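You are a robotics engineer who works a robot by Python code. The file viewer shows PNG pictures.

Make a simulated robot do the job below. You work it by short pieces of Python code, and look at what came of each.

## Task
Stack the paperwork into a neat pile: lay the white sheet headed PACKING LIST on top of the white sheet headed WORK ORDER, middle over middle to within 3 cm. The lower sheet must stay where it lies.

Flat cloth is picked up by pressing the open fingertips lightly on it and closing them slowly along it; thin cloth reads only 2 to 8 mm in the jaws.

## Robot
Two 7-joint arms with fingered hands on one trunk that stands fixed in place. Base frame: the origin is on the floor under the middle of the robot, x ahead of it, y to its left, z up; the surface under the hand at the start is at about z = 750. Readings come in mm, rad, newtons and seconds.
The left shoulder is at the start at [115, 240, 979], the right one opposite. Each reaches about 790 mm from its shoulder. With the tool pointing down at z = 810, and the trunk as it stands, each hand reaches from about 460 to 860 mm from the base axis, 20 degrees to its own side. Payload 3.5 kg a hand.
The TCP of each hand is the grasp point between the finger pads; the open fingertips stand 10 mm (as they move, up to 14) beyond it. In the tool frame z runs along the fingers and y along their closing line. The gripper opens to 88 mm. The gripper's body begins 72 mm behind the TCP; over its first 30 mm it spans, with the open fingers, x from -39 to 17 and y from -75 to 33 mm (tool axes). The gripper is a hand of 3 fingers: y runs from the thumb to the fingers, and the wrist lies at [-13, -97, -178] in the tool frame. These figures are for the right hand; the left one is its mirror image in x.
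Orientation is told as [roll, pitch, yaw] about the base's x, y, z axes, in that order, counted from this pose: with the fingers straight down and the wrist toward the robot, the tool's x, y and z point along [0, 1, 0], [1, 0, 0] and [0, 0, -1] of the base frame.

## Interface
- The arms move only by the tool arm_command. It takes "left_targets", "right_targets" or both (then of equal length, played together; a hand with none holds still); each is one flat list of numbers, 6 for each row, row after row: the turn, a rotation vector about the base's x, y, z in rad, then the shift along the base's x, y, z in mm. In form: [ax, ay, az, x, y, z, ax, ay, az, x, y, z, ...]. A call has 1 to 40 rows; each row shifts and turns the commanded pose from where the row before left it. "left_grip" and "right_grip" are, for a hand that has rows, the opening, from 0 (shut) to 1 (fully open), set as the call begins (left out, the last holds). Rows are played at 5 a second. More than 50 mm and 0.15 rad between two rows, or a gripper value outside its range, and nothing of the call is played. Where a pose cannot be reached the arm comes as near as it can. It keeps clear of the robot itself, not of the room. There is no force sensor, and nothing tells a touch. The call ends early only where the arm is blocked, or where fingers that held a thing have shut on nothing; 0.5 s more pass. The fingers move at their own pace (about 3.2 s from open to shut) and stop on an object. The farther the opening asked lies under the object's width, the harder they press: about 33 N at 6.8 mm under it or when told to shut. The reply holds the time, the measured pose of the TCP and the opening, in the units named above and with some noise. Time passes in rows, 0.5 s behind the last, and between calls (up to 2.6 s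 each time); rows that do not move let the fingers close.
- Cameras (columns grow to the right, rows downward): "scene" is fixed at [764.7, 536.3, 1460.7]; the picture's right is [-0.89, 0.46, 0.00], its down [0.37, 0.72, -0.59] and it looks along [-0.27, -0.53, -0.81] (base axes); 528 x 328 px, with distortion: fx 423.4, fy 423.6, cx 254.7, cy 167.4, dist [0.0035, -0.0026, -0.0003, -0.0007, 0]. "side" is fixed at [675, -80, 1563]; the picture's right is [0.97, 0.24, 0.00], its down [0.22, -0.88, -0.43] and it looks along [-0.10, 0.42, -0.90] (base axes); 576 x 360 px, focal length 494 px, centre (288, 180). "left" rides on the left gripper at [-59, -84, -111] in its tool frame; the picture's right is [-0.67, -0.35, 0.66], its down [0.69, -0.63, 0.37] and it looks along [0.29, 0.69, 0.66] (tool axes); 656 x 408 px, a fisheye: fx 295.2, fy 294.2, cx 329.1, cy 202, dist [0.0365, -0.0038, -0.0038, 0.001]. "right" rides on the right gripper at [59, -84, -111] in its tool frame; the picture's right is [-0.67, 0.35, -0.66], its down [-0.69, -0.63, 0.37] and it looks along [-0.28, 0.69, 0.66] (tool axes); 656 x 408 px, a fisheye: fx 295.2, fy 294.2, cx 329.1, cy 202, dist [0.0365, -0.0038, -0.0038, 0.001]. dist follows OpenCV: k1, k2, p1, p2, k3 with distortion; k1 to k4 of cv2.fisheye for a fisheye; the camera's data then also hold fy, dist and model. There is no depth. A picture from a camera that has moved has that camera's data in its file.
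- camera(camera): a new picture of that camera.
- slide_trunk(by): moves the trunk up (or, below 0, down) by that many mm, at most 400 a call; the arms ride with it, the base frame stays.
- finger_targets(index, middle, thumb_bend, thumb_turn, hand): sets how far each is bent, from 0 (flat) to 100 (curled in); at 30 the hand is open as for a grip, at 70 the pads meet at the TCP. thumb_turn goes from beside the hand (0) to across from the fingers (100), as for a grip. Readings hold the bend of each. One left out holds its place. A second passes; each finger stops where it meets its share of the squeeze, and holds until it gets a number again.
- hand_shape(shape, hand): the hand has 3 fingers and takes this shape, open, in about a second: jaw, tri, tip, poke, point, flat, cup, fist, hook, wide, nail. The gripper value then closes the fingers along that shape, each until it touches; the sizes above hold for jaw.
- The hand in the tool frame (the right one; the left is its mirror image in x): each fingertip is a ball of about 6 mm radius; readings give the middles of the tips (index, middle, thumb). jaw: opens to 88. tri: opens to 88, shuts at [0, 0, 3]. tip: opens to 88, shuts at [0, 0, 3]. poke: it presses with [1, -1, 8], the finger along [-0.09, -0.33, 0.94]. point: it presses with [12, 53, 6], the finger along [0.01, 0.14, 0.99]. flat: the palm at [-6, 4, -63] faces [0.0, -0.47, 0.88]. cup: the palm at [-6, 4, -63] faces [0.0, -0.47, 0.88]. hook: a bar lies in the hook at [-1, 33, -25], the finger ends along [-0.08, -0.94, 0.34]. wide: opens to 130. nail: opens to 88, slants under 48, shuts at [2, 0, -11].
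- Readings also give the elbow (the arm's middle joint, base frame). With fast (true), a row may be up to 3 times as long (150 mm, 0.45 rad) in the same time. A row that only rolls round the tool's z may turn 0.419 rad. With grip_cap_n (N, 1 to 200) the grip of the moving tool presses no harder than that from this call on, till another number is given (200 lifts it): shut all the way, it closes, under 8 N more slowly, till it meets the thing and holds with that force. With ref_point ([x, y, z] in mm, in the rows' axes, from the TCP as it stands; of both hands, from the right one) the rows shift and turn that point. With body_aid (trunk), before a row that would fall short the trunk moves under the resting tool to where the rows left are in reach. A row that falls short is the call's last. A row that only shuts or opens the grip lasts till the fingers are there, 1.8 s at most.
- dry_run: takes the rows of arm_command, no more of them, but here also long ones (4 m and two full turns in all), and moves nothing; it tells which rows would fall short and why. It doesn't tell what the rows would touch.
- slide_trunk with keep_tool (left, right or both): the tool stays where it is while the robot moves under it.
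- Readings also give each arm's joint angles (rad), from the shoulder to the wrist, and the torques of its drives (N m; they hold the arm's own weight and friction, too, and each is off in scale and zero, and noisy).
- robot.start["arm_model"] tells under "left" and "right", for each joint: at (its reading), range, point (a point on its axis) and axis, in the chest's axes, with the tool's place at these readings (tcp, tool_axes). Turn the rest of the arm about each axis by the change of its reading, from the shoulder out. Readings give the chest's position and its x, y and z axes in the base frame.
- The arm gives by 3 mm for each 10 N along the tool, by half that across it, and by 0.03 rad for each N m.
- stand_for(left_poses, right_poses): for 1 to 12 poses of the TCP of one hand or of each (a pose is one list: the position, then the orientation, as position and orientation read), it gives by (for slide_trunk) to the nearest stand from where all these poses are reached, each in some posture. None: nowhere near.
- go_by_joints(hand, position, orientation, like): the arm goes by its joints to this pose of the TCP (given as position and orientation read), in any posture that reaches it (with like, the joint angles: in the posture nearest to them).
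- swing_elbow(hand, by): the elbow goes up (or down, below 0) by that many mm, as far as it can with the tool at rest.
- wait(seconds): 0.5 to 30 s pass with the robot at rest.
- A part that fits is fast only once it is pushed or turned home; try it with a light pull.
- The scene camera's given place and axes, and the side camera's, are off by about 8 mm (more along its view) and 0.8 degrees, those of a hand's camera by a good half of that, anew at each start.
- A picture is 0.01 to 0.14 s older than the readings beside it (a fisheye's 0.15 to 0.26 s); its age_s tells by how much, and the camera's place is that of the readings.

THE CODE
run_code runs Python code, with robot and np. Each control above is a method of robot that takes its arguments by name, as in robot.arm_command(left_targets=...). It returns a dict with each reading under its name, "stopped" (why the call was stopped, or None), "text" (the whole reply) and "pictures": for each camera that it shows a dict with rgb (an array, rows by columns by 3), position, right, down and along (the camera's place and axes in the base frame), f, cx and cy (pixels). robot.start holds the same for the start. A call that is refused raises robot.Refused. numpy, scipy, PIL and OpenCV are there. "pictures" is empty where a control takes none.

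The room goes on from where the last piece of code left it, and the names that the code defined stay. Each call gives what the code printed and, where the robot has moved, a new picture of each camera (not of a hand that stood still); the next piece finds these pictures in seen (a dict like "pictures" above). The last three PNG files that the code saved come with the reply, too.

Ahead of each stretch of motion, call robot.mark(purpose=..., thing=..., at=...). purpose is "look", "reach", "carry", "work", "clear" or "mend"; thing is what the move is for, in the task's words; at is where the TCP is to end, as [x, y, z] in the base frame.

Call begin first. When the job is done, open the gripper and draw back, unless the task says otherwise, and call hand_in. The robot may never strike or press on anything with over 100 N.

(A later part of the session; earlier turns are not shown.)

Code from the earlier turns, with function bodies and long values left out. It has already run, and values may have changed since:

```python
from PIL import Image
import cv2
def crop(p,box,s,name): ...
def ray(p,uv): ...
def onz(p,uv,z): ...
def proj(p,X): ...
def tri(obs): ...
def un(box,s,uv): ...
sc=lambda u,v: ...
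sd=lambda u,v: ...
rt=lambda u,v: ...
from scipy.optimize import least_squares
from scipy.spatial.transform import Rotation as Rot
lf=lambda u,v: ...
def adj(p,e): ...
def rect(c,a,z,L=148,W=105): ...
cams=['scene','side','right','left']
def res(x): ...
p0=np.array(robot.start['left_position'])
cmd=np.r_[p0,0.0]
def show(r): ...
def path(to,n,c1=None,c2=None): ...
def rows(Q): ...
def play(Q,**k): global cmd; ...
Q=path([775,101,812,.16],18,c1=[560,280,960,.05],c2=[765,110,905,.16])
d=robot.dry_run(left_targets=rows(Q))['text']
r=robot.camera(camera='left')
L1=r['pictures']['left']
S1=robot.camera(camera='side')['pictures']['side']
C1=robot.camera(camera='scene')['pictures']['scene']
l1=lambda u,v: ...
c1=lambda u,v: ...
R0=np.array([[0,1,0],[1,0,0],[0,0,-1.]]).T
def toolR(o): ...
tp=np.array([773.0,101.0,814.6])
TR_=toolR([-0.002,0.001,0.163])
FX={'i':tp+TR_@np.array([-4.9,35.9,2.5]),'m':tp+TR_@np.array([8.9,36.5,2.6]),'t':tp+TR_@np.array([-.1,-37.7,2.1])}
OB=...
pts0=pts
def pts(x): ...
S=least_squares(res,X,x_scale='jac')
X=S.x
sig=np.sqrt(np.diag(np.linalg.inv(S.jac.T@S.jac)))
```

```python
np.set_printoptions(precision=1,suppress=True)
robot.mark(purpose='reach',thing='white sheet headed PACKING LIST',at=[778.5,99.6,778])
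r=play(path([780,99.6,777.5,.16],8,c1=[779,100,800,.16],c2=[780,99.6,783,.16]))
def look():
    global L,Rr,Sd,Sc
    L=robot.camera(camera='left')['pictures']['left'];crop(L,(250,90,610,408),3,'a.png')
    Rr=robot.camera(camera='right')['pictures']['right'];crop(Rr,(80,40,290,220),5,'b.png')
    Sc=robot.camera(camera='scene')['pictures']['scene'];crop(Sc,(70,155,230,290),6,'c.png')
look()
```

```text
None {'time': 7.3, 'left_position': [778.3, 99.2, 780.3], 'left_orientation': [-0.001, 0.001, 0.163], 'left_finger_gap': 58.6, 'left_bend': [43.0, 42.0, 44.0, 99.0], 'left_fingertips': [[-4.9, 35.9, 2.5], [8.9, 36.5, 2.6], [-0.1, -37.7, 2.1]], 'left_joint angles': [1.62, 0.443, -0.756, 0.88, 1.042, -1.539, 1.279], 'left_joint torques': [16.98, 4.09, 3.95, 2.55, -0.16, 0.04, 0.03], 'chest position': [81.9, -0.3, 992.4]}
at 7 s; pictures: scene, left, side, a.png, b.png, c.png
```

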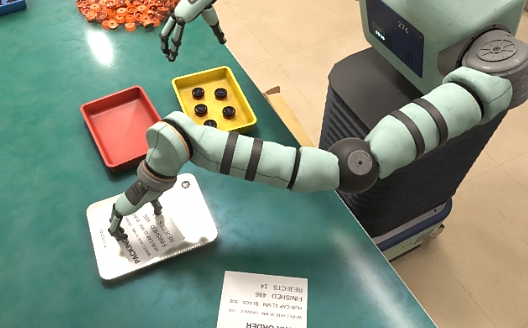

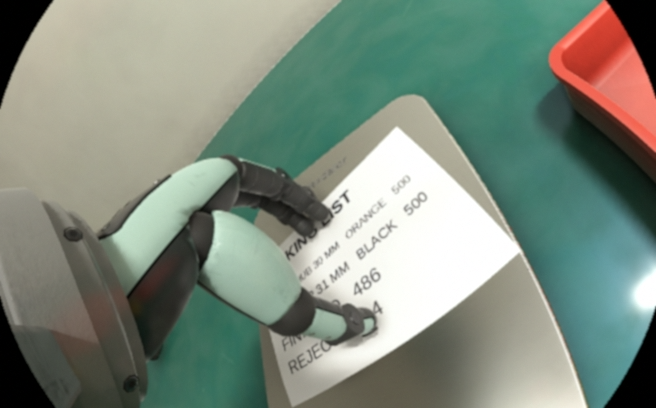

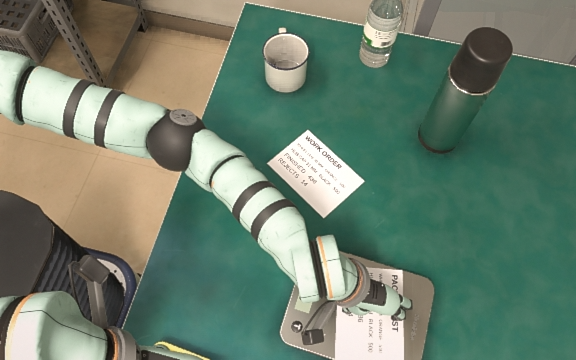

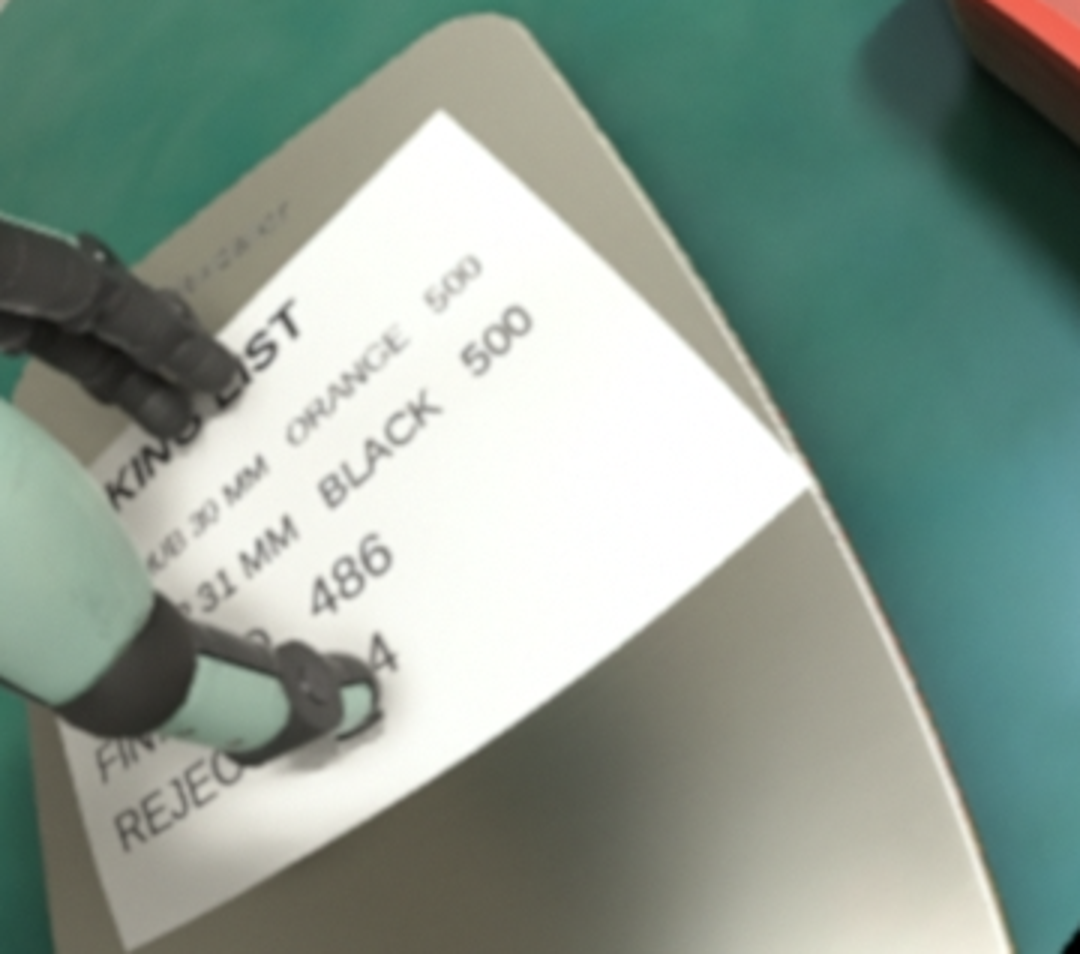

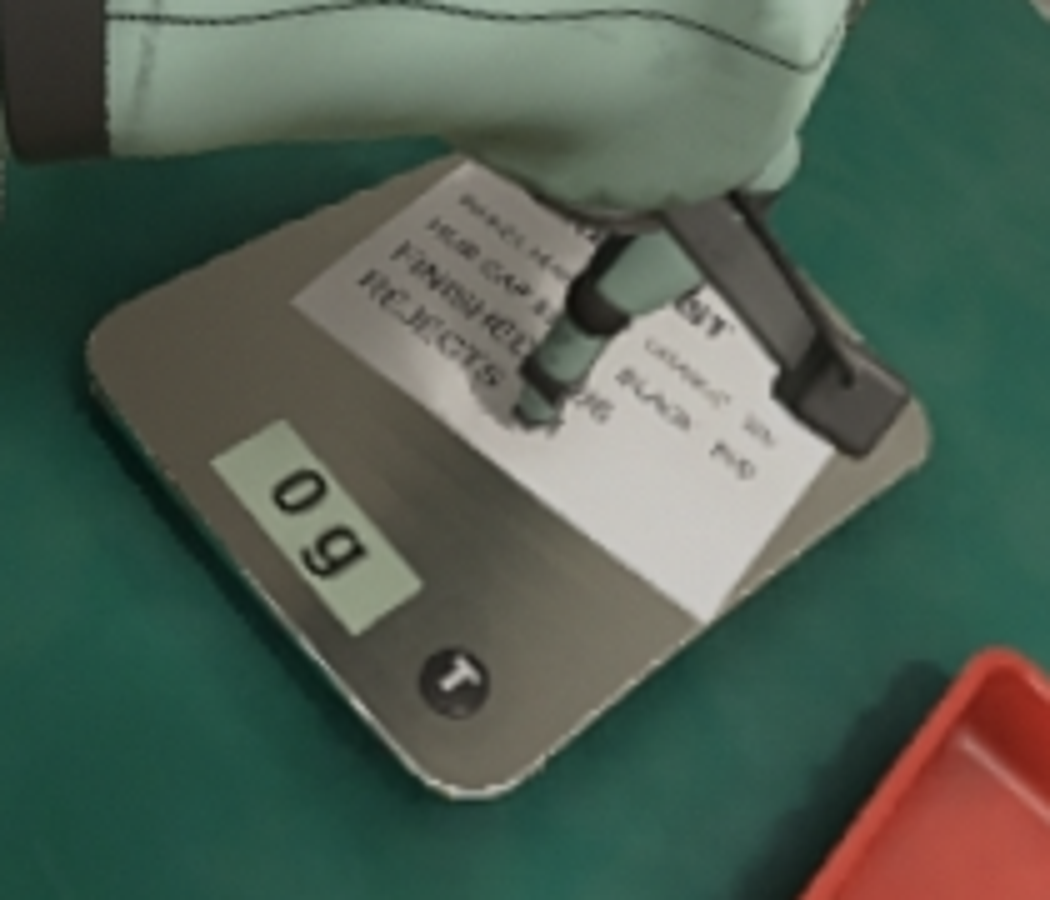

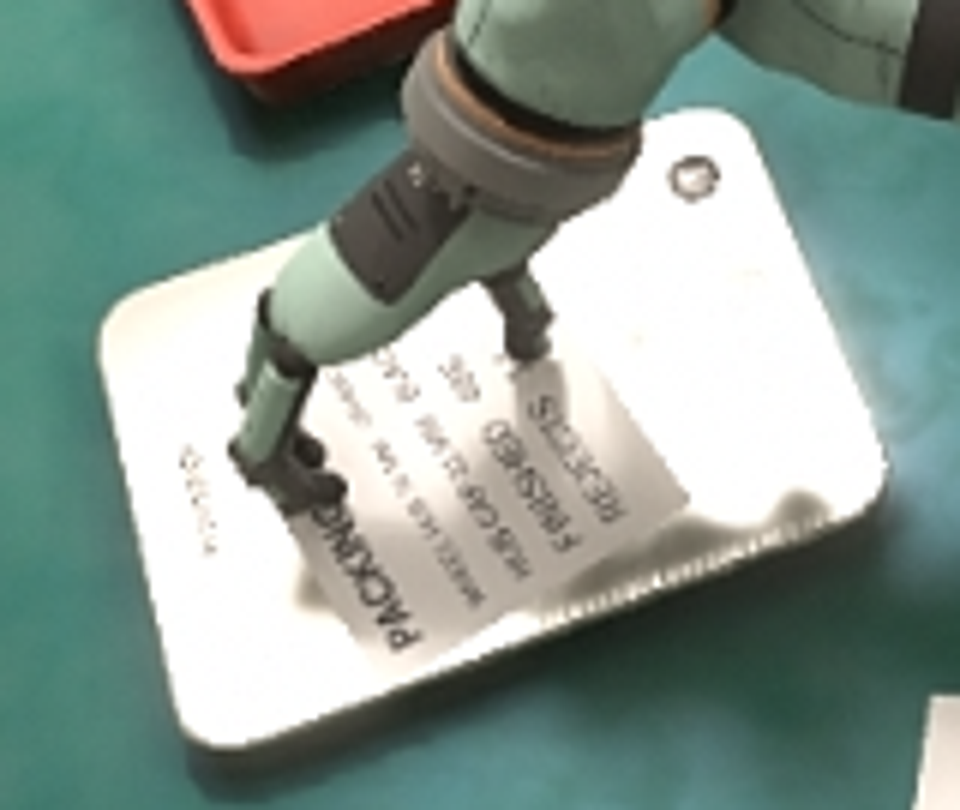

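```python
r=play(path(cmd+[0,0,-3.2,0],2));look()
```

```text
None {'time': 8.2, 'left_position': [778.5, 98.8, 779.9], 'left_orientation': [-0.003, 0.001, 0.16], 'left_finger_gap': 58.7, 'left_bend': [43.0, 43.0, 44.0, 99.0], 'left_fingertips': [[-4.9, 35.9, 2.5], [8.9, 36.5, 2.6], [-0.1, -37.7, 2.1]], 'left_joint angles': [1.616, 0.443, -0.757, 0.88, 1.037, -1.532, 1.279], 'left_joint torques': [15.34, 4.07, 3.81, 1.97, -0.16, -0.01, 0.01], 'chest position': [81.5, -0.4, 992.5]}
at 8 s; pictures: scene, side, a.png, b.png, c.png
```

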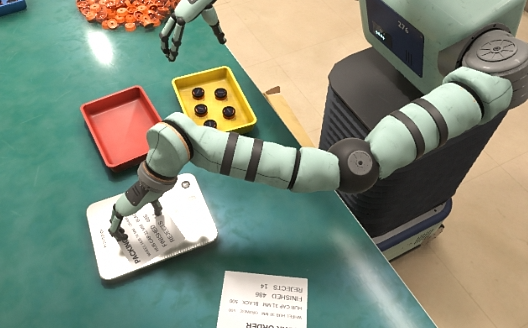

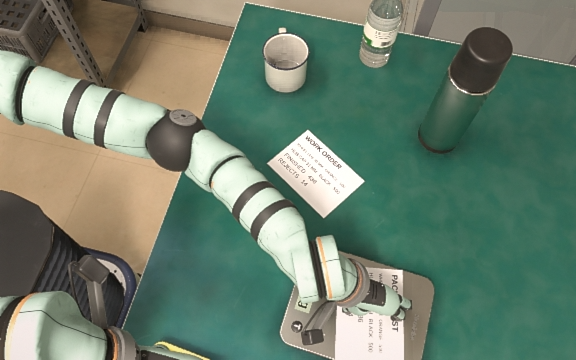

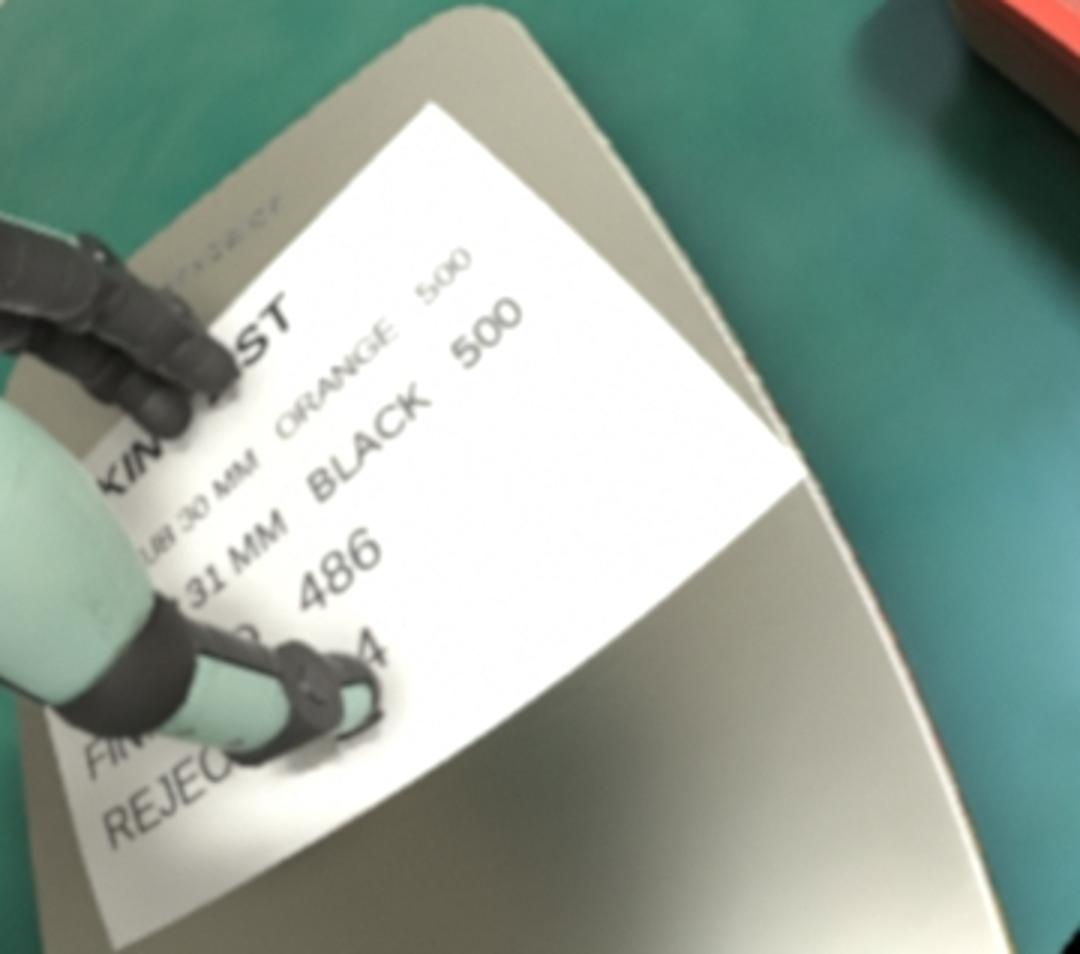

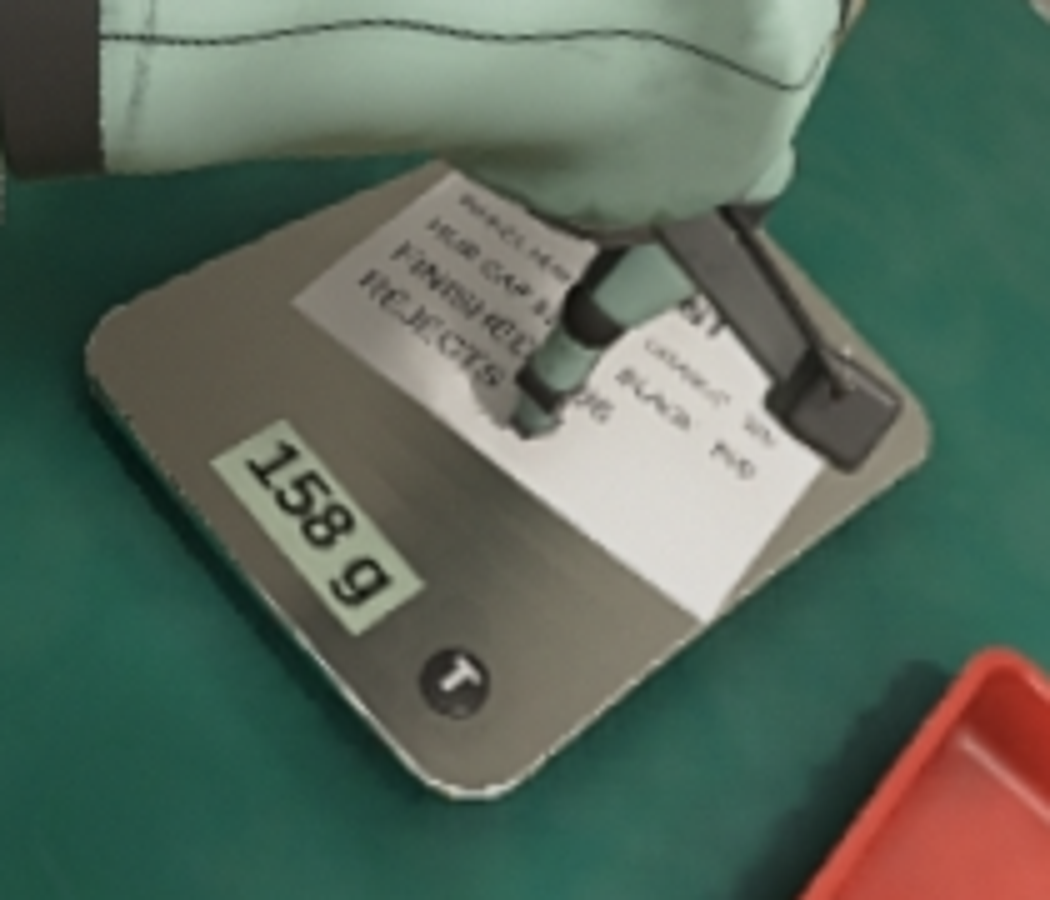

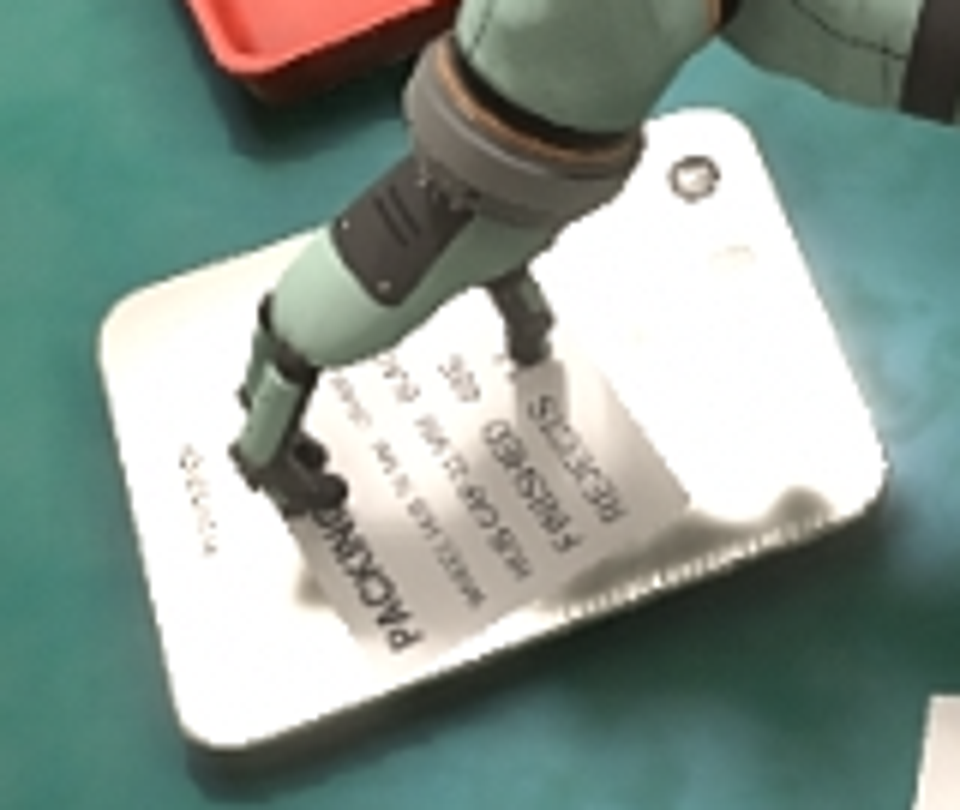

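```python
robot.mark(purpose='reach',thing='white sheet headed PACKING LIST',at=[778.5,99,779])
r=play(path(cmd+[0,0,-0.8,0],5),left_grip=0.42,grip_cap_n=6);look()
```

```text
stopped in row 5 (left hand): the held thing left the tool; the commanded pose is now the measured one {'time': 9.6, 'left_position': [777.9, 98.5, 778.1], 'left_orientation': [-0.002, 0.002, 0.162], 'left_finger_gap': 35.7, 'left_bend': [55.0, 54.0, 54.0, 100.0], 'left_fingertips': [[-5.4, 23.2, 3.2], [7.8, 24.5, 2.6], [0.1, -24.9, 1.8]], 'left_joint angles': [1.62, 0.44, -0.757, 0.869, 1.035, -1.527, 1.274], 'left_joint torques': [15.0, 3.1, 3.54, 1.61, -0.01, -0.1, -0.09], 'chest position': [81.3, -0.4, 992.5]}
at 10 s; pictures: scene, left, side, a.png, b.png, c.png
```

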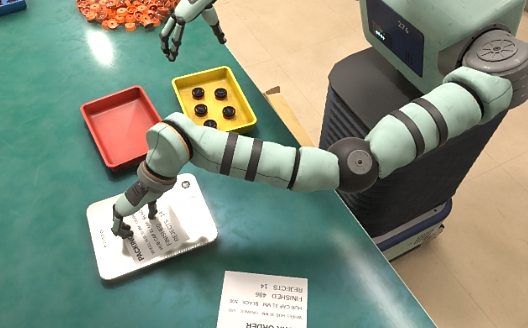

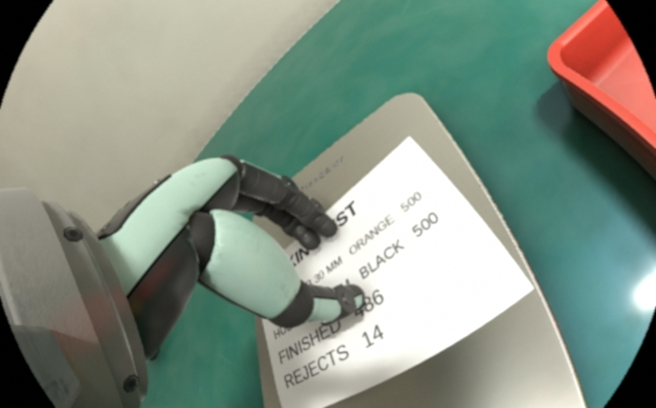

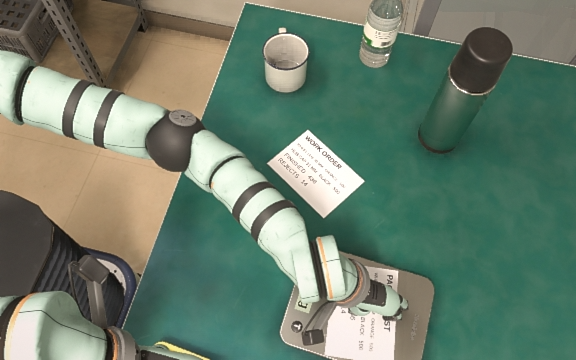

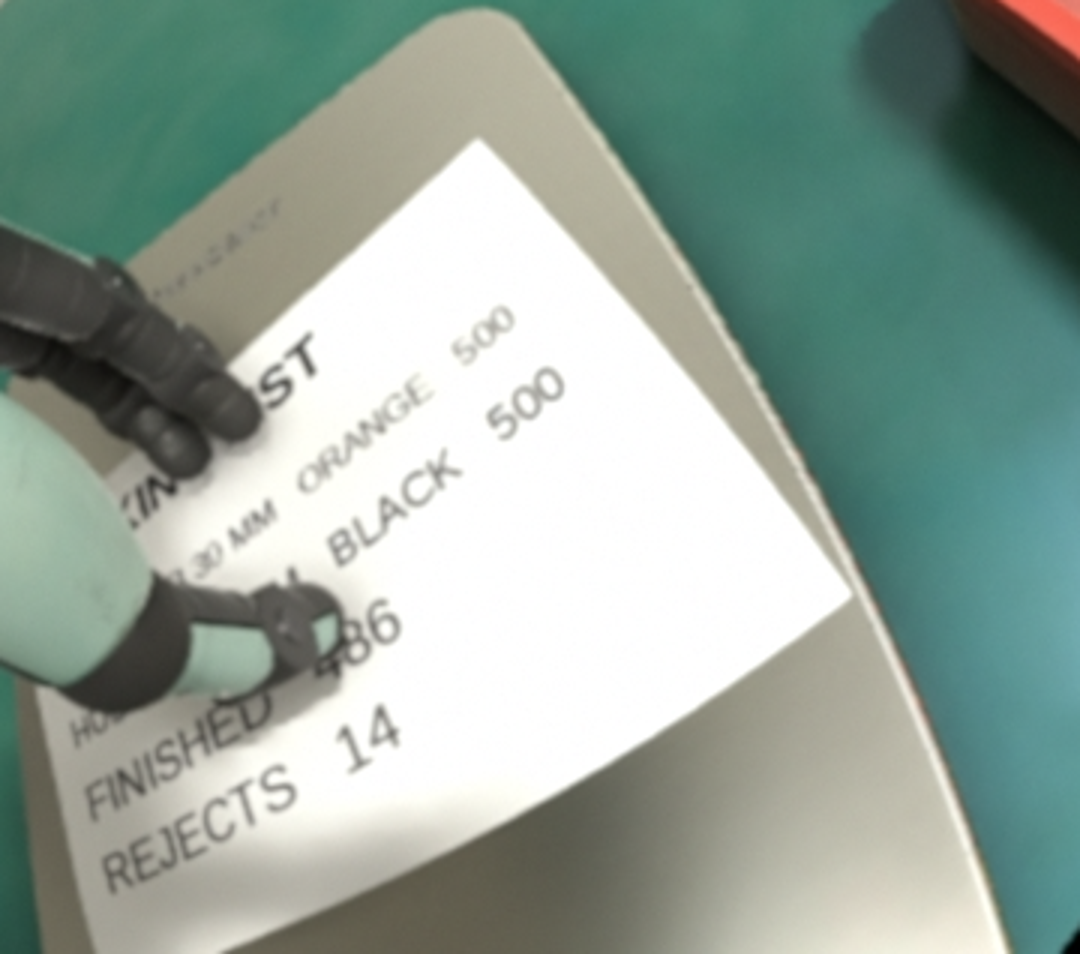

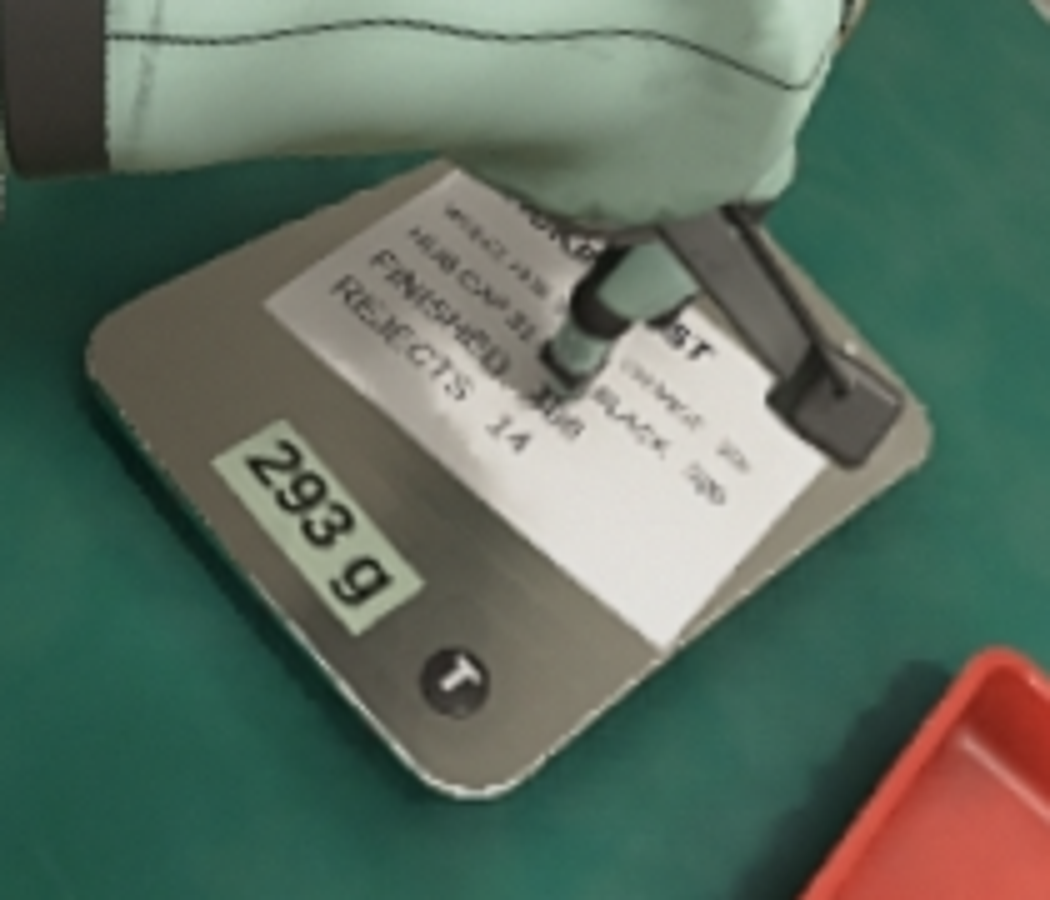

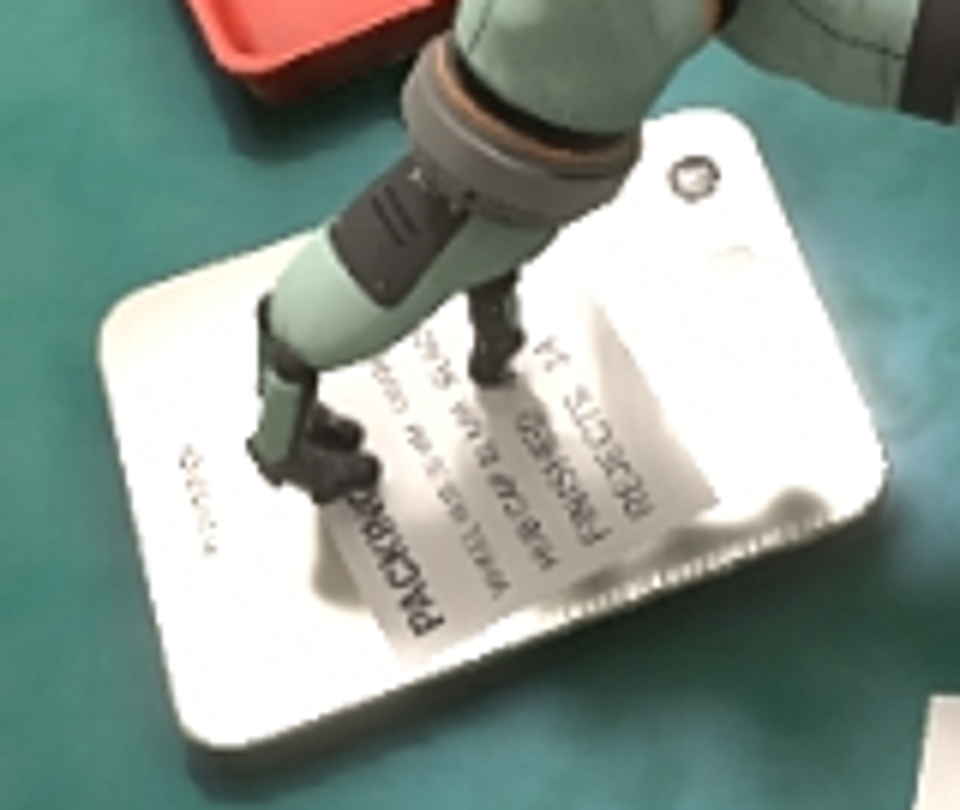

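```python
EC={c:X[20+6*i:26+6*i] for i,c in enumerate(cams)}
def ortho(p,c,z,x0,x1,y0,y1,s=5):
    q=adj(p,EC[c])
    xs=np.arange(x1,x0,-1/s);ys=np.arange(y1,y0,-1/s)
    G=np.stack(np.meshgrid(xs,ys,indexing='ij'),-1).reshape(-1,2)
    uv=proj(q,np.c_[G,np.full(len(G),z)]).reshape(len(xs),len(ys),2).astype(np.float32)
    im=cv2.remap(p['rgb'],uv[...,0],uv[...,1],cv2.INTER_CUBIC)
    for x in range(int(np.ceil(x0/20)*20),int(x1),20):
        cv2.putText(im,str(x),(0,int((x1-x)*s)),0,.45,(255,255,0),1)
        for y in range(int(np.ceil(y0/20)*20),int(y1),20): cv2.circle(im,(int((y1-y)*s),int((x1-x)*s)),1,(255,0,0),-1)
    for y in range(int(np.ceil(y0/20)*20),int(y1),20): cv2.putText(im,str(y),(int((y1-y)*s),12),0,.45,(255,255,0),1)
    return im
Image.fromarray(ortho(L,'left',769.6,630,890,-10,210,4)).save('a.png')
Image.fromarray(ortho(Rr,'right',769.6,630,890,-10,210,4)).save('b.png')
crop(L,(270,170,420,370),6,'c.png')
print(L['position'],L['along'])
```

```text
[705.6  27.1 888.5] [ 0.6  0.4 -0.7]
at 10 s; pictures: a.png, b.png, c.png
```

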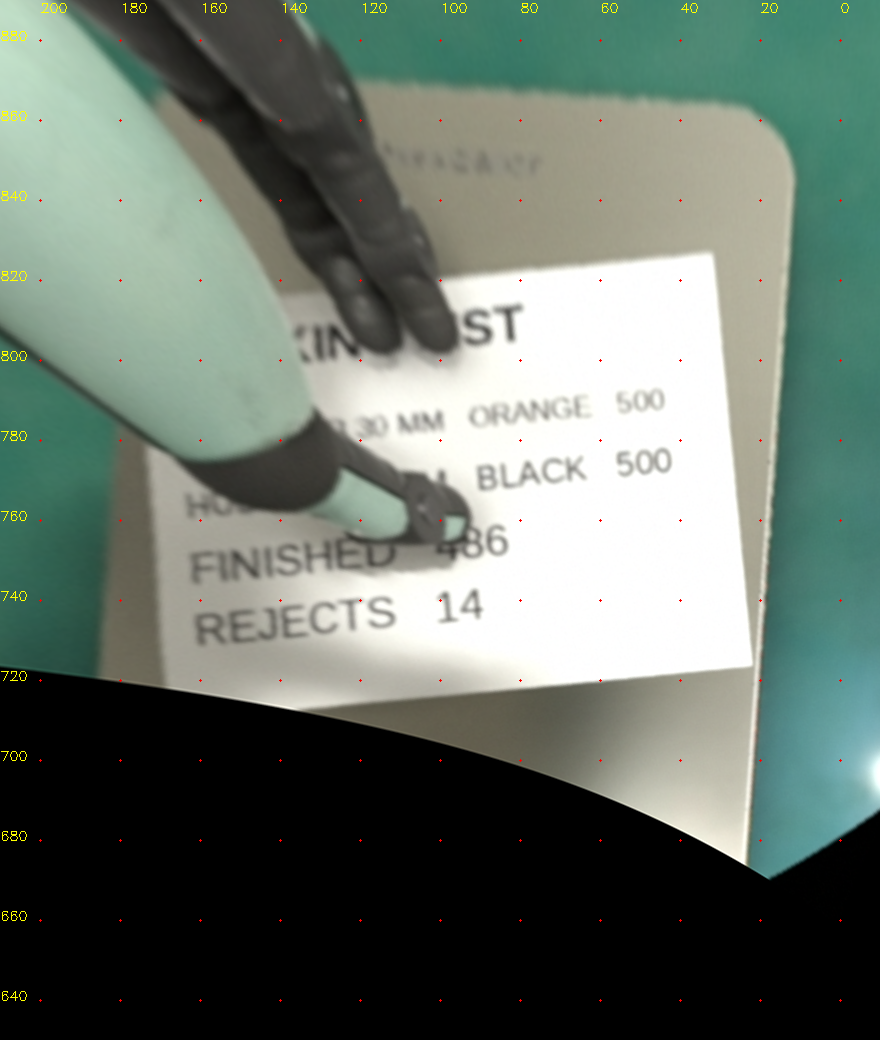

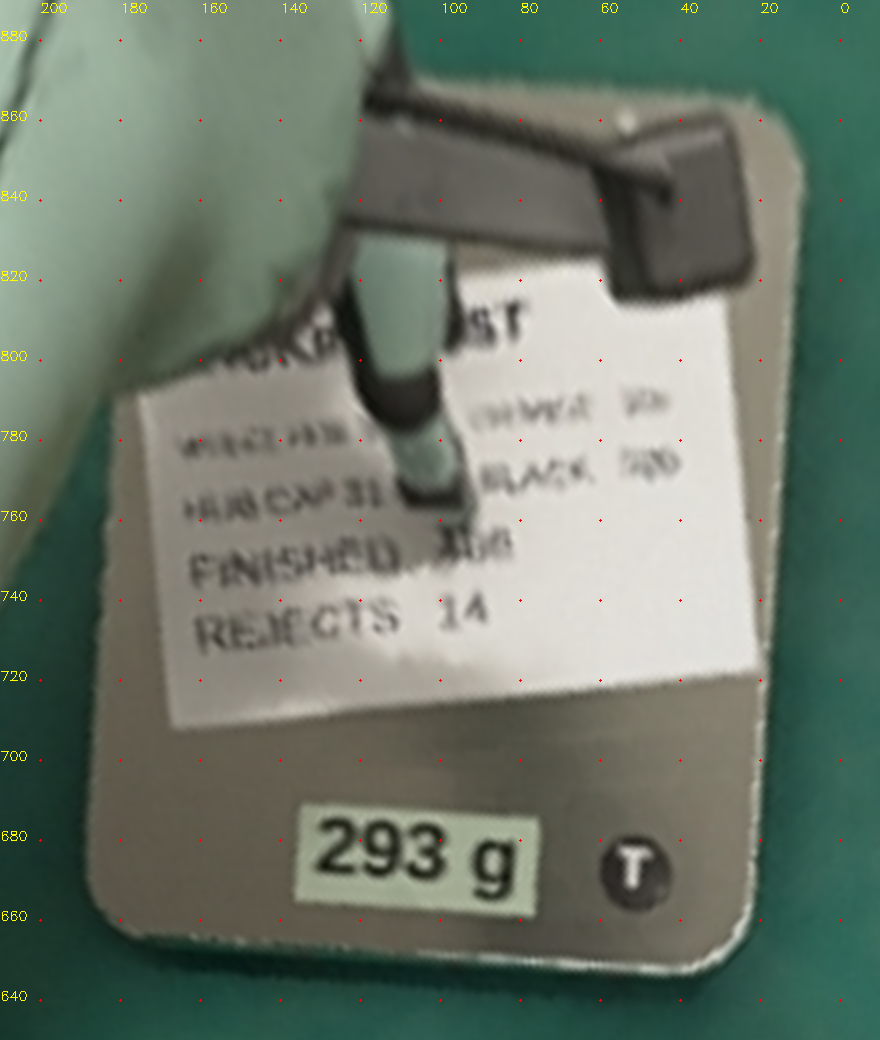

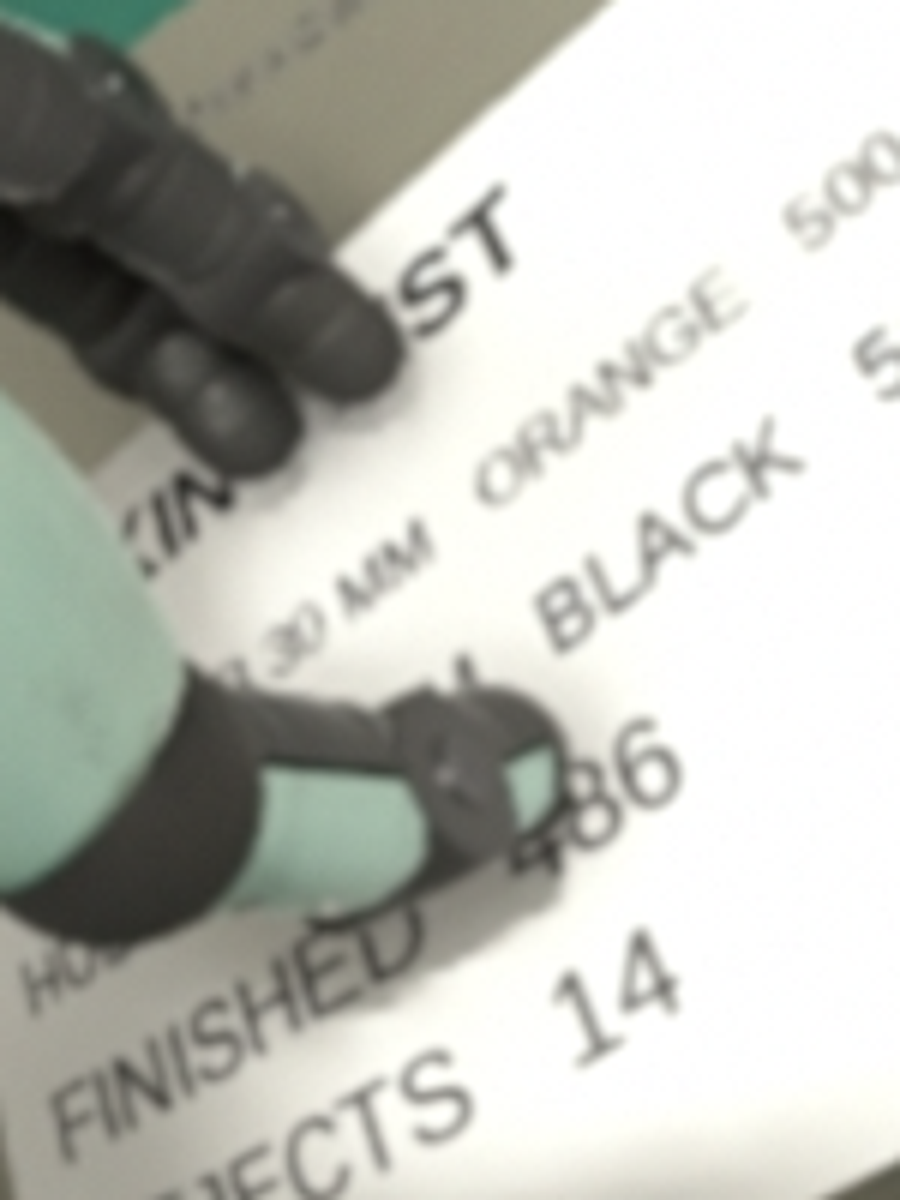

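```python
robot.mark(purpose='mend',thing='white sheet headed PACKING LIST',at=[778,98.5,777])
ax=np.array([-np.sin(.16),np.cos(.16),0])*-0.028
r=robot.arm_command(left_targets=[float(v) for v in np.r_[ax/2,0,0,-1.1]]*2);show(r);look()
```

```text
None {'time': 10.4, 'left_position': [778.0, 98.7, 778.4], 'left_orientation': [-0.006, -0.024, 0.161], 'left_finger_gap': 38.1, 'left_bend': [53.0, 54.0, 52.0, 100.0], 'left_fingertips': [[-4.3, 25.3, 3.1], [7.8, 24.5, 2.6], [0.0, -24.4, 1.6]], 'left_joint angles': [1.606, 0.45, -0.763, 0.904, 1.016, -1.518, 1.292], 'left_joint torques': [14.17, 2.53, 3.24, 1.29, 0.09, -0.13, -0.12], 'chest position': [79.3, -2.0, 993.1]}
at 10 s; pictures: scene, side, a.png, b.png, c.png
```

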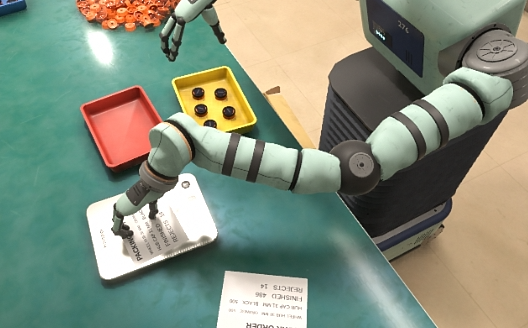

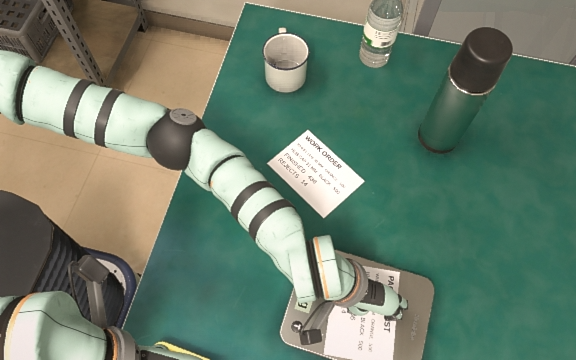

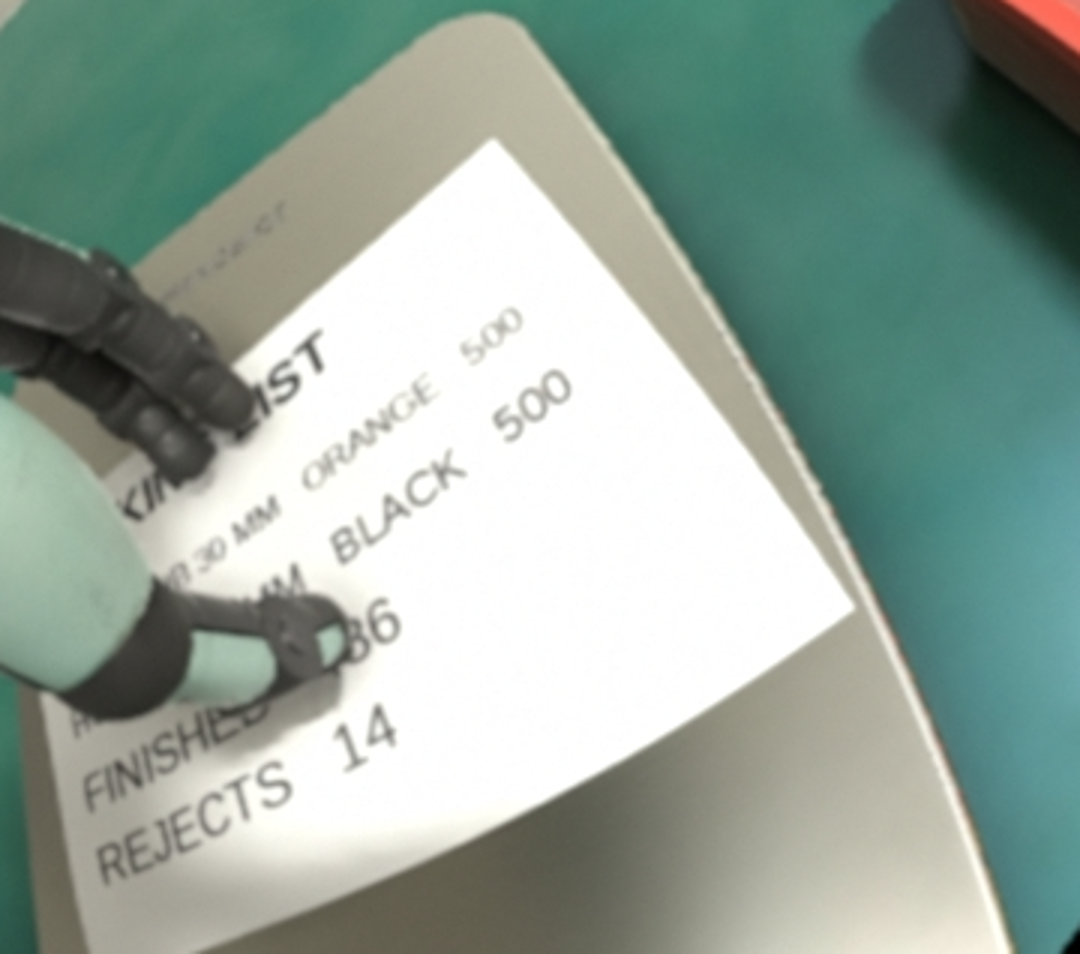

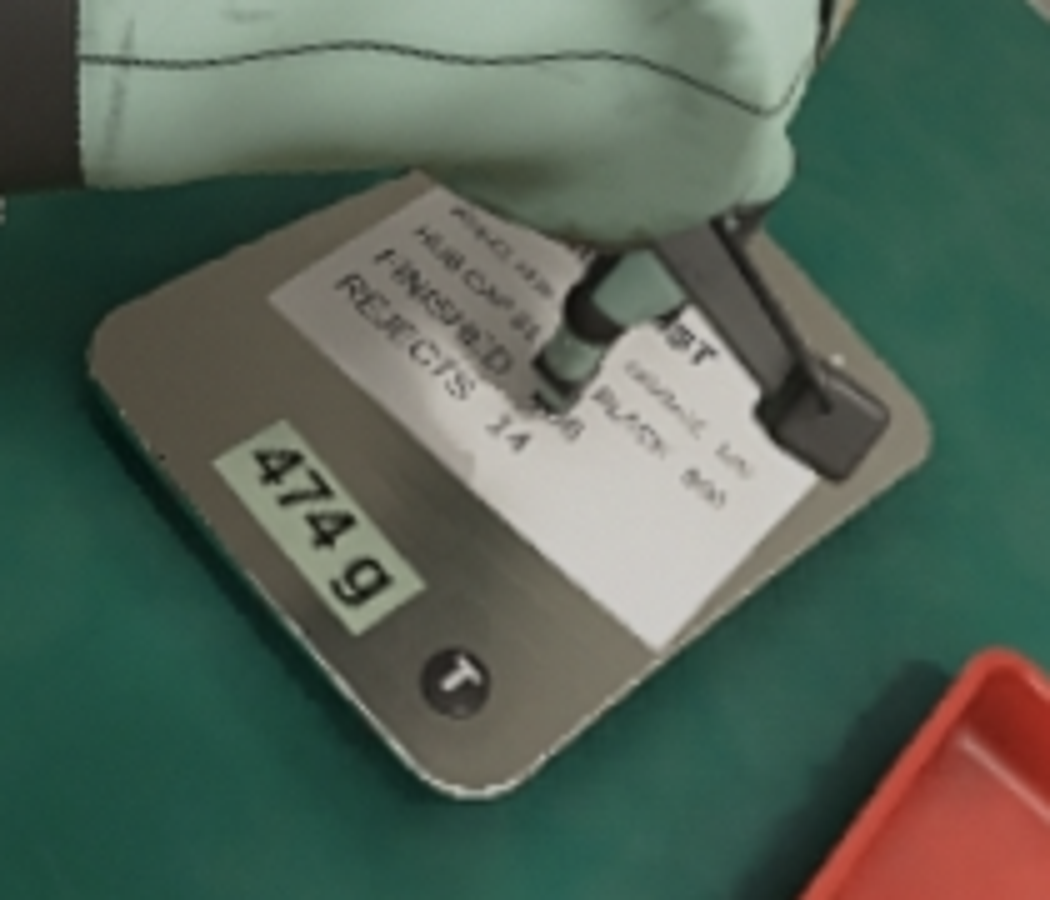

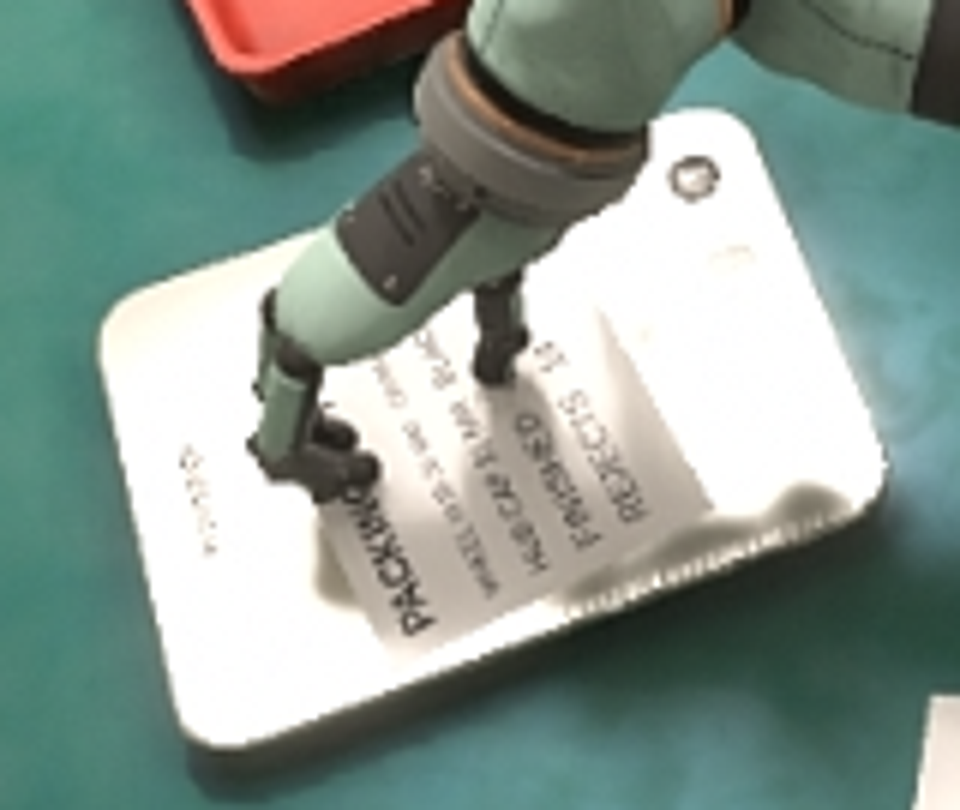

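```python
r=robot.arm_command(left_targets=[0,0,0,0,0,-0.15]*4,left_grip=0.2,grip_cap_n=7.5);show(r);look()
Image.fromarray(ortho(L,'left',769.6,670,890,-10,210,4)).save('c.png')
```

```text
None {'time': 12.3, 'left_position': [779.6, 97.9, 777.7], 'left_orientation': [-0.005, -0.023, 0.164], 'left_finger_gap': 17.6, 'left_bend': [63.0, 63.0, 62.0, 100.0], 'left_fingertips': [[-5.5, 13.8, 3.0], [8.8, 13.9, 3.0], [0.4, -11.3, 1.7]], 'left_joint angles': [1.606, 0.449, -0.764, 0.904, 1.011, -1.515, 1.293], 'left_joint torques': [14.9, 2.96, 3.51, 1.81, 0.04, -0.11, 0.02], 'chest position': [79.6, -1.9, 993.1]}
at 12 s; pictures: scene, left, side, a.png, b.png, c.png
```

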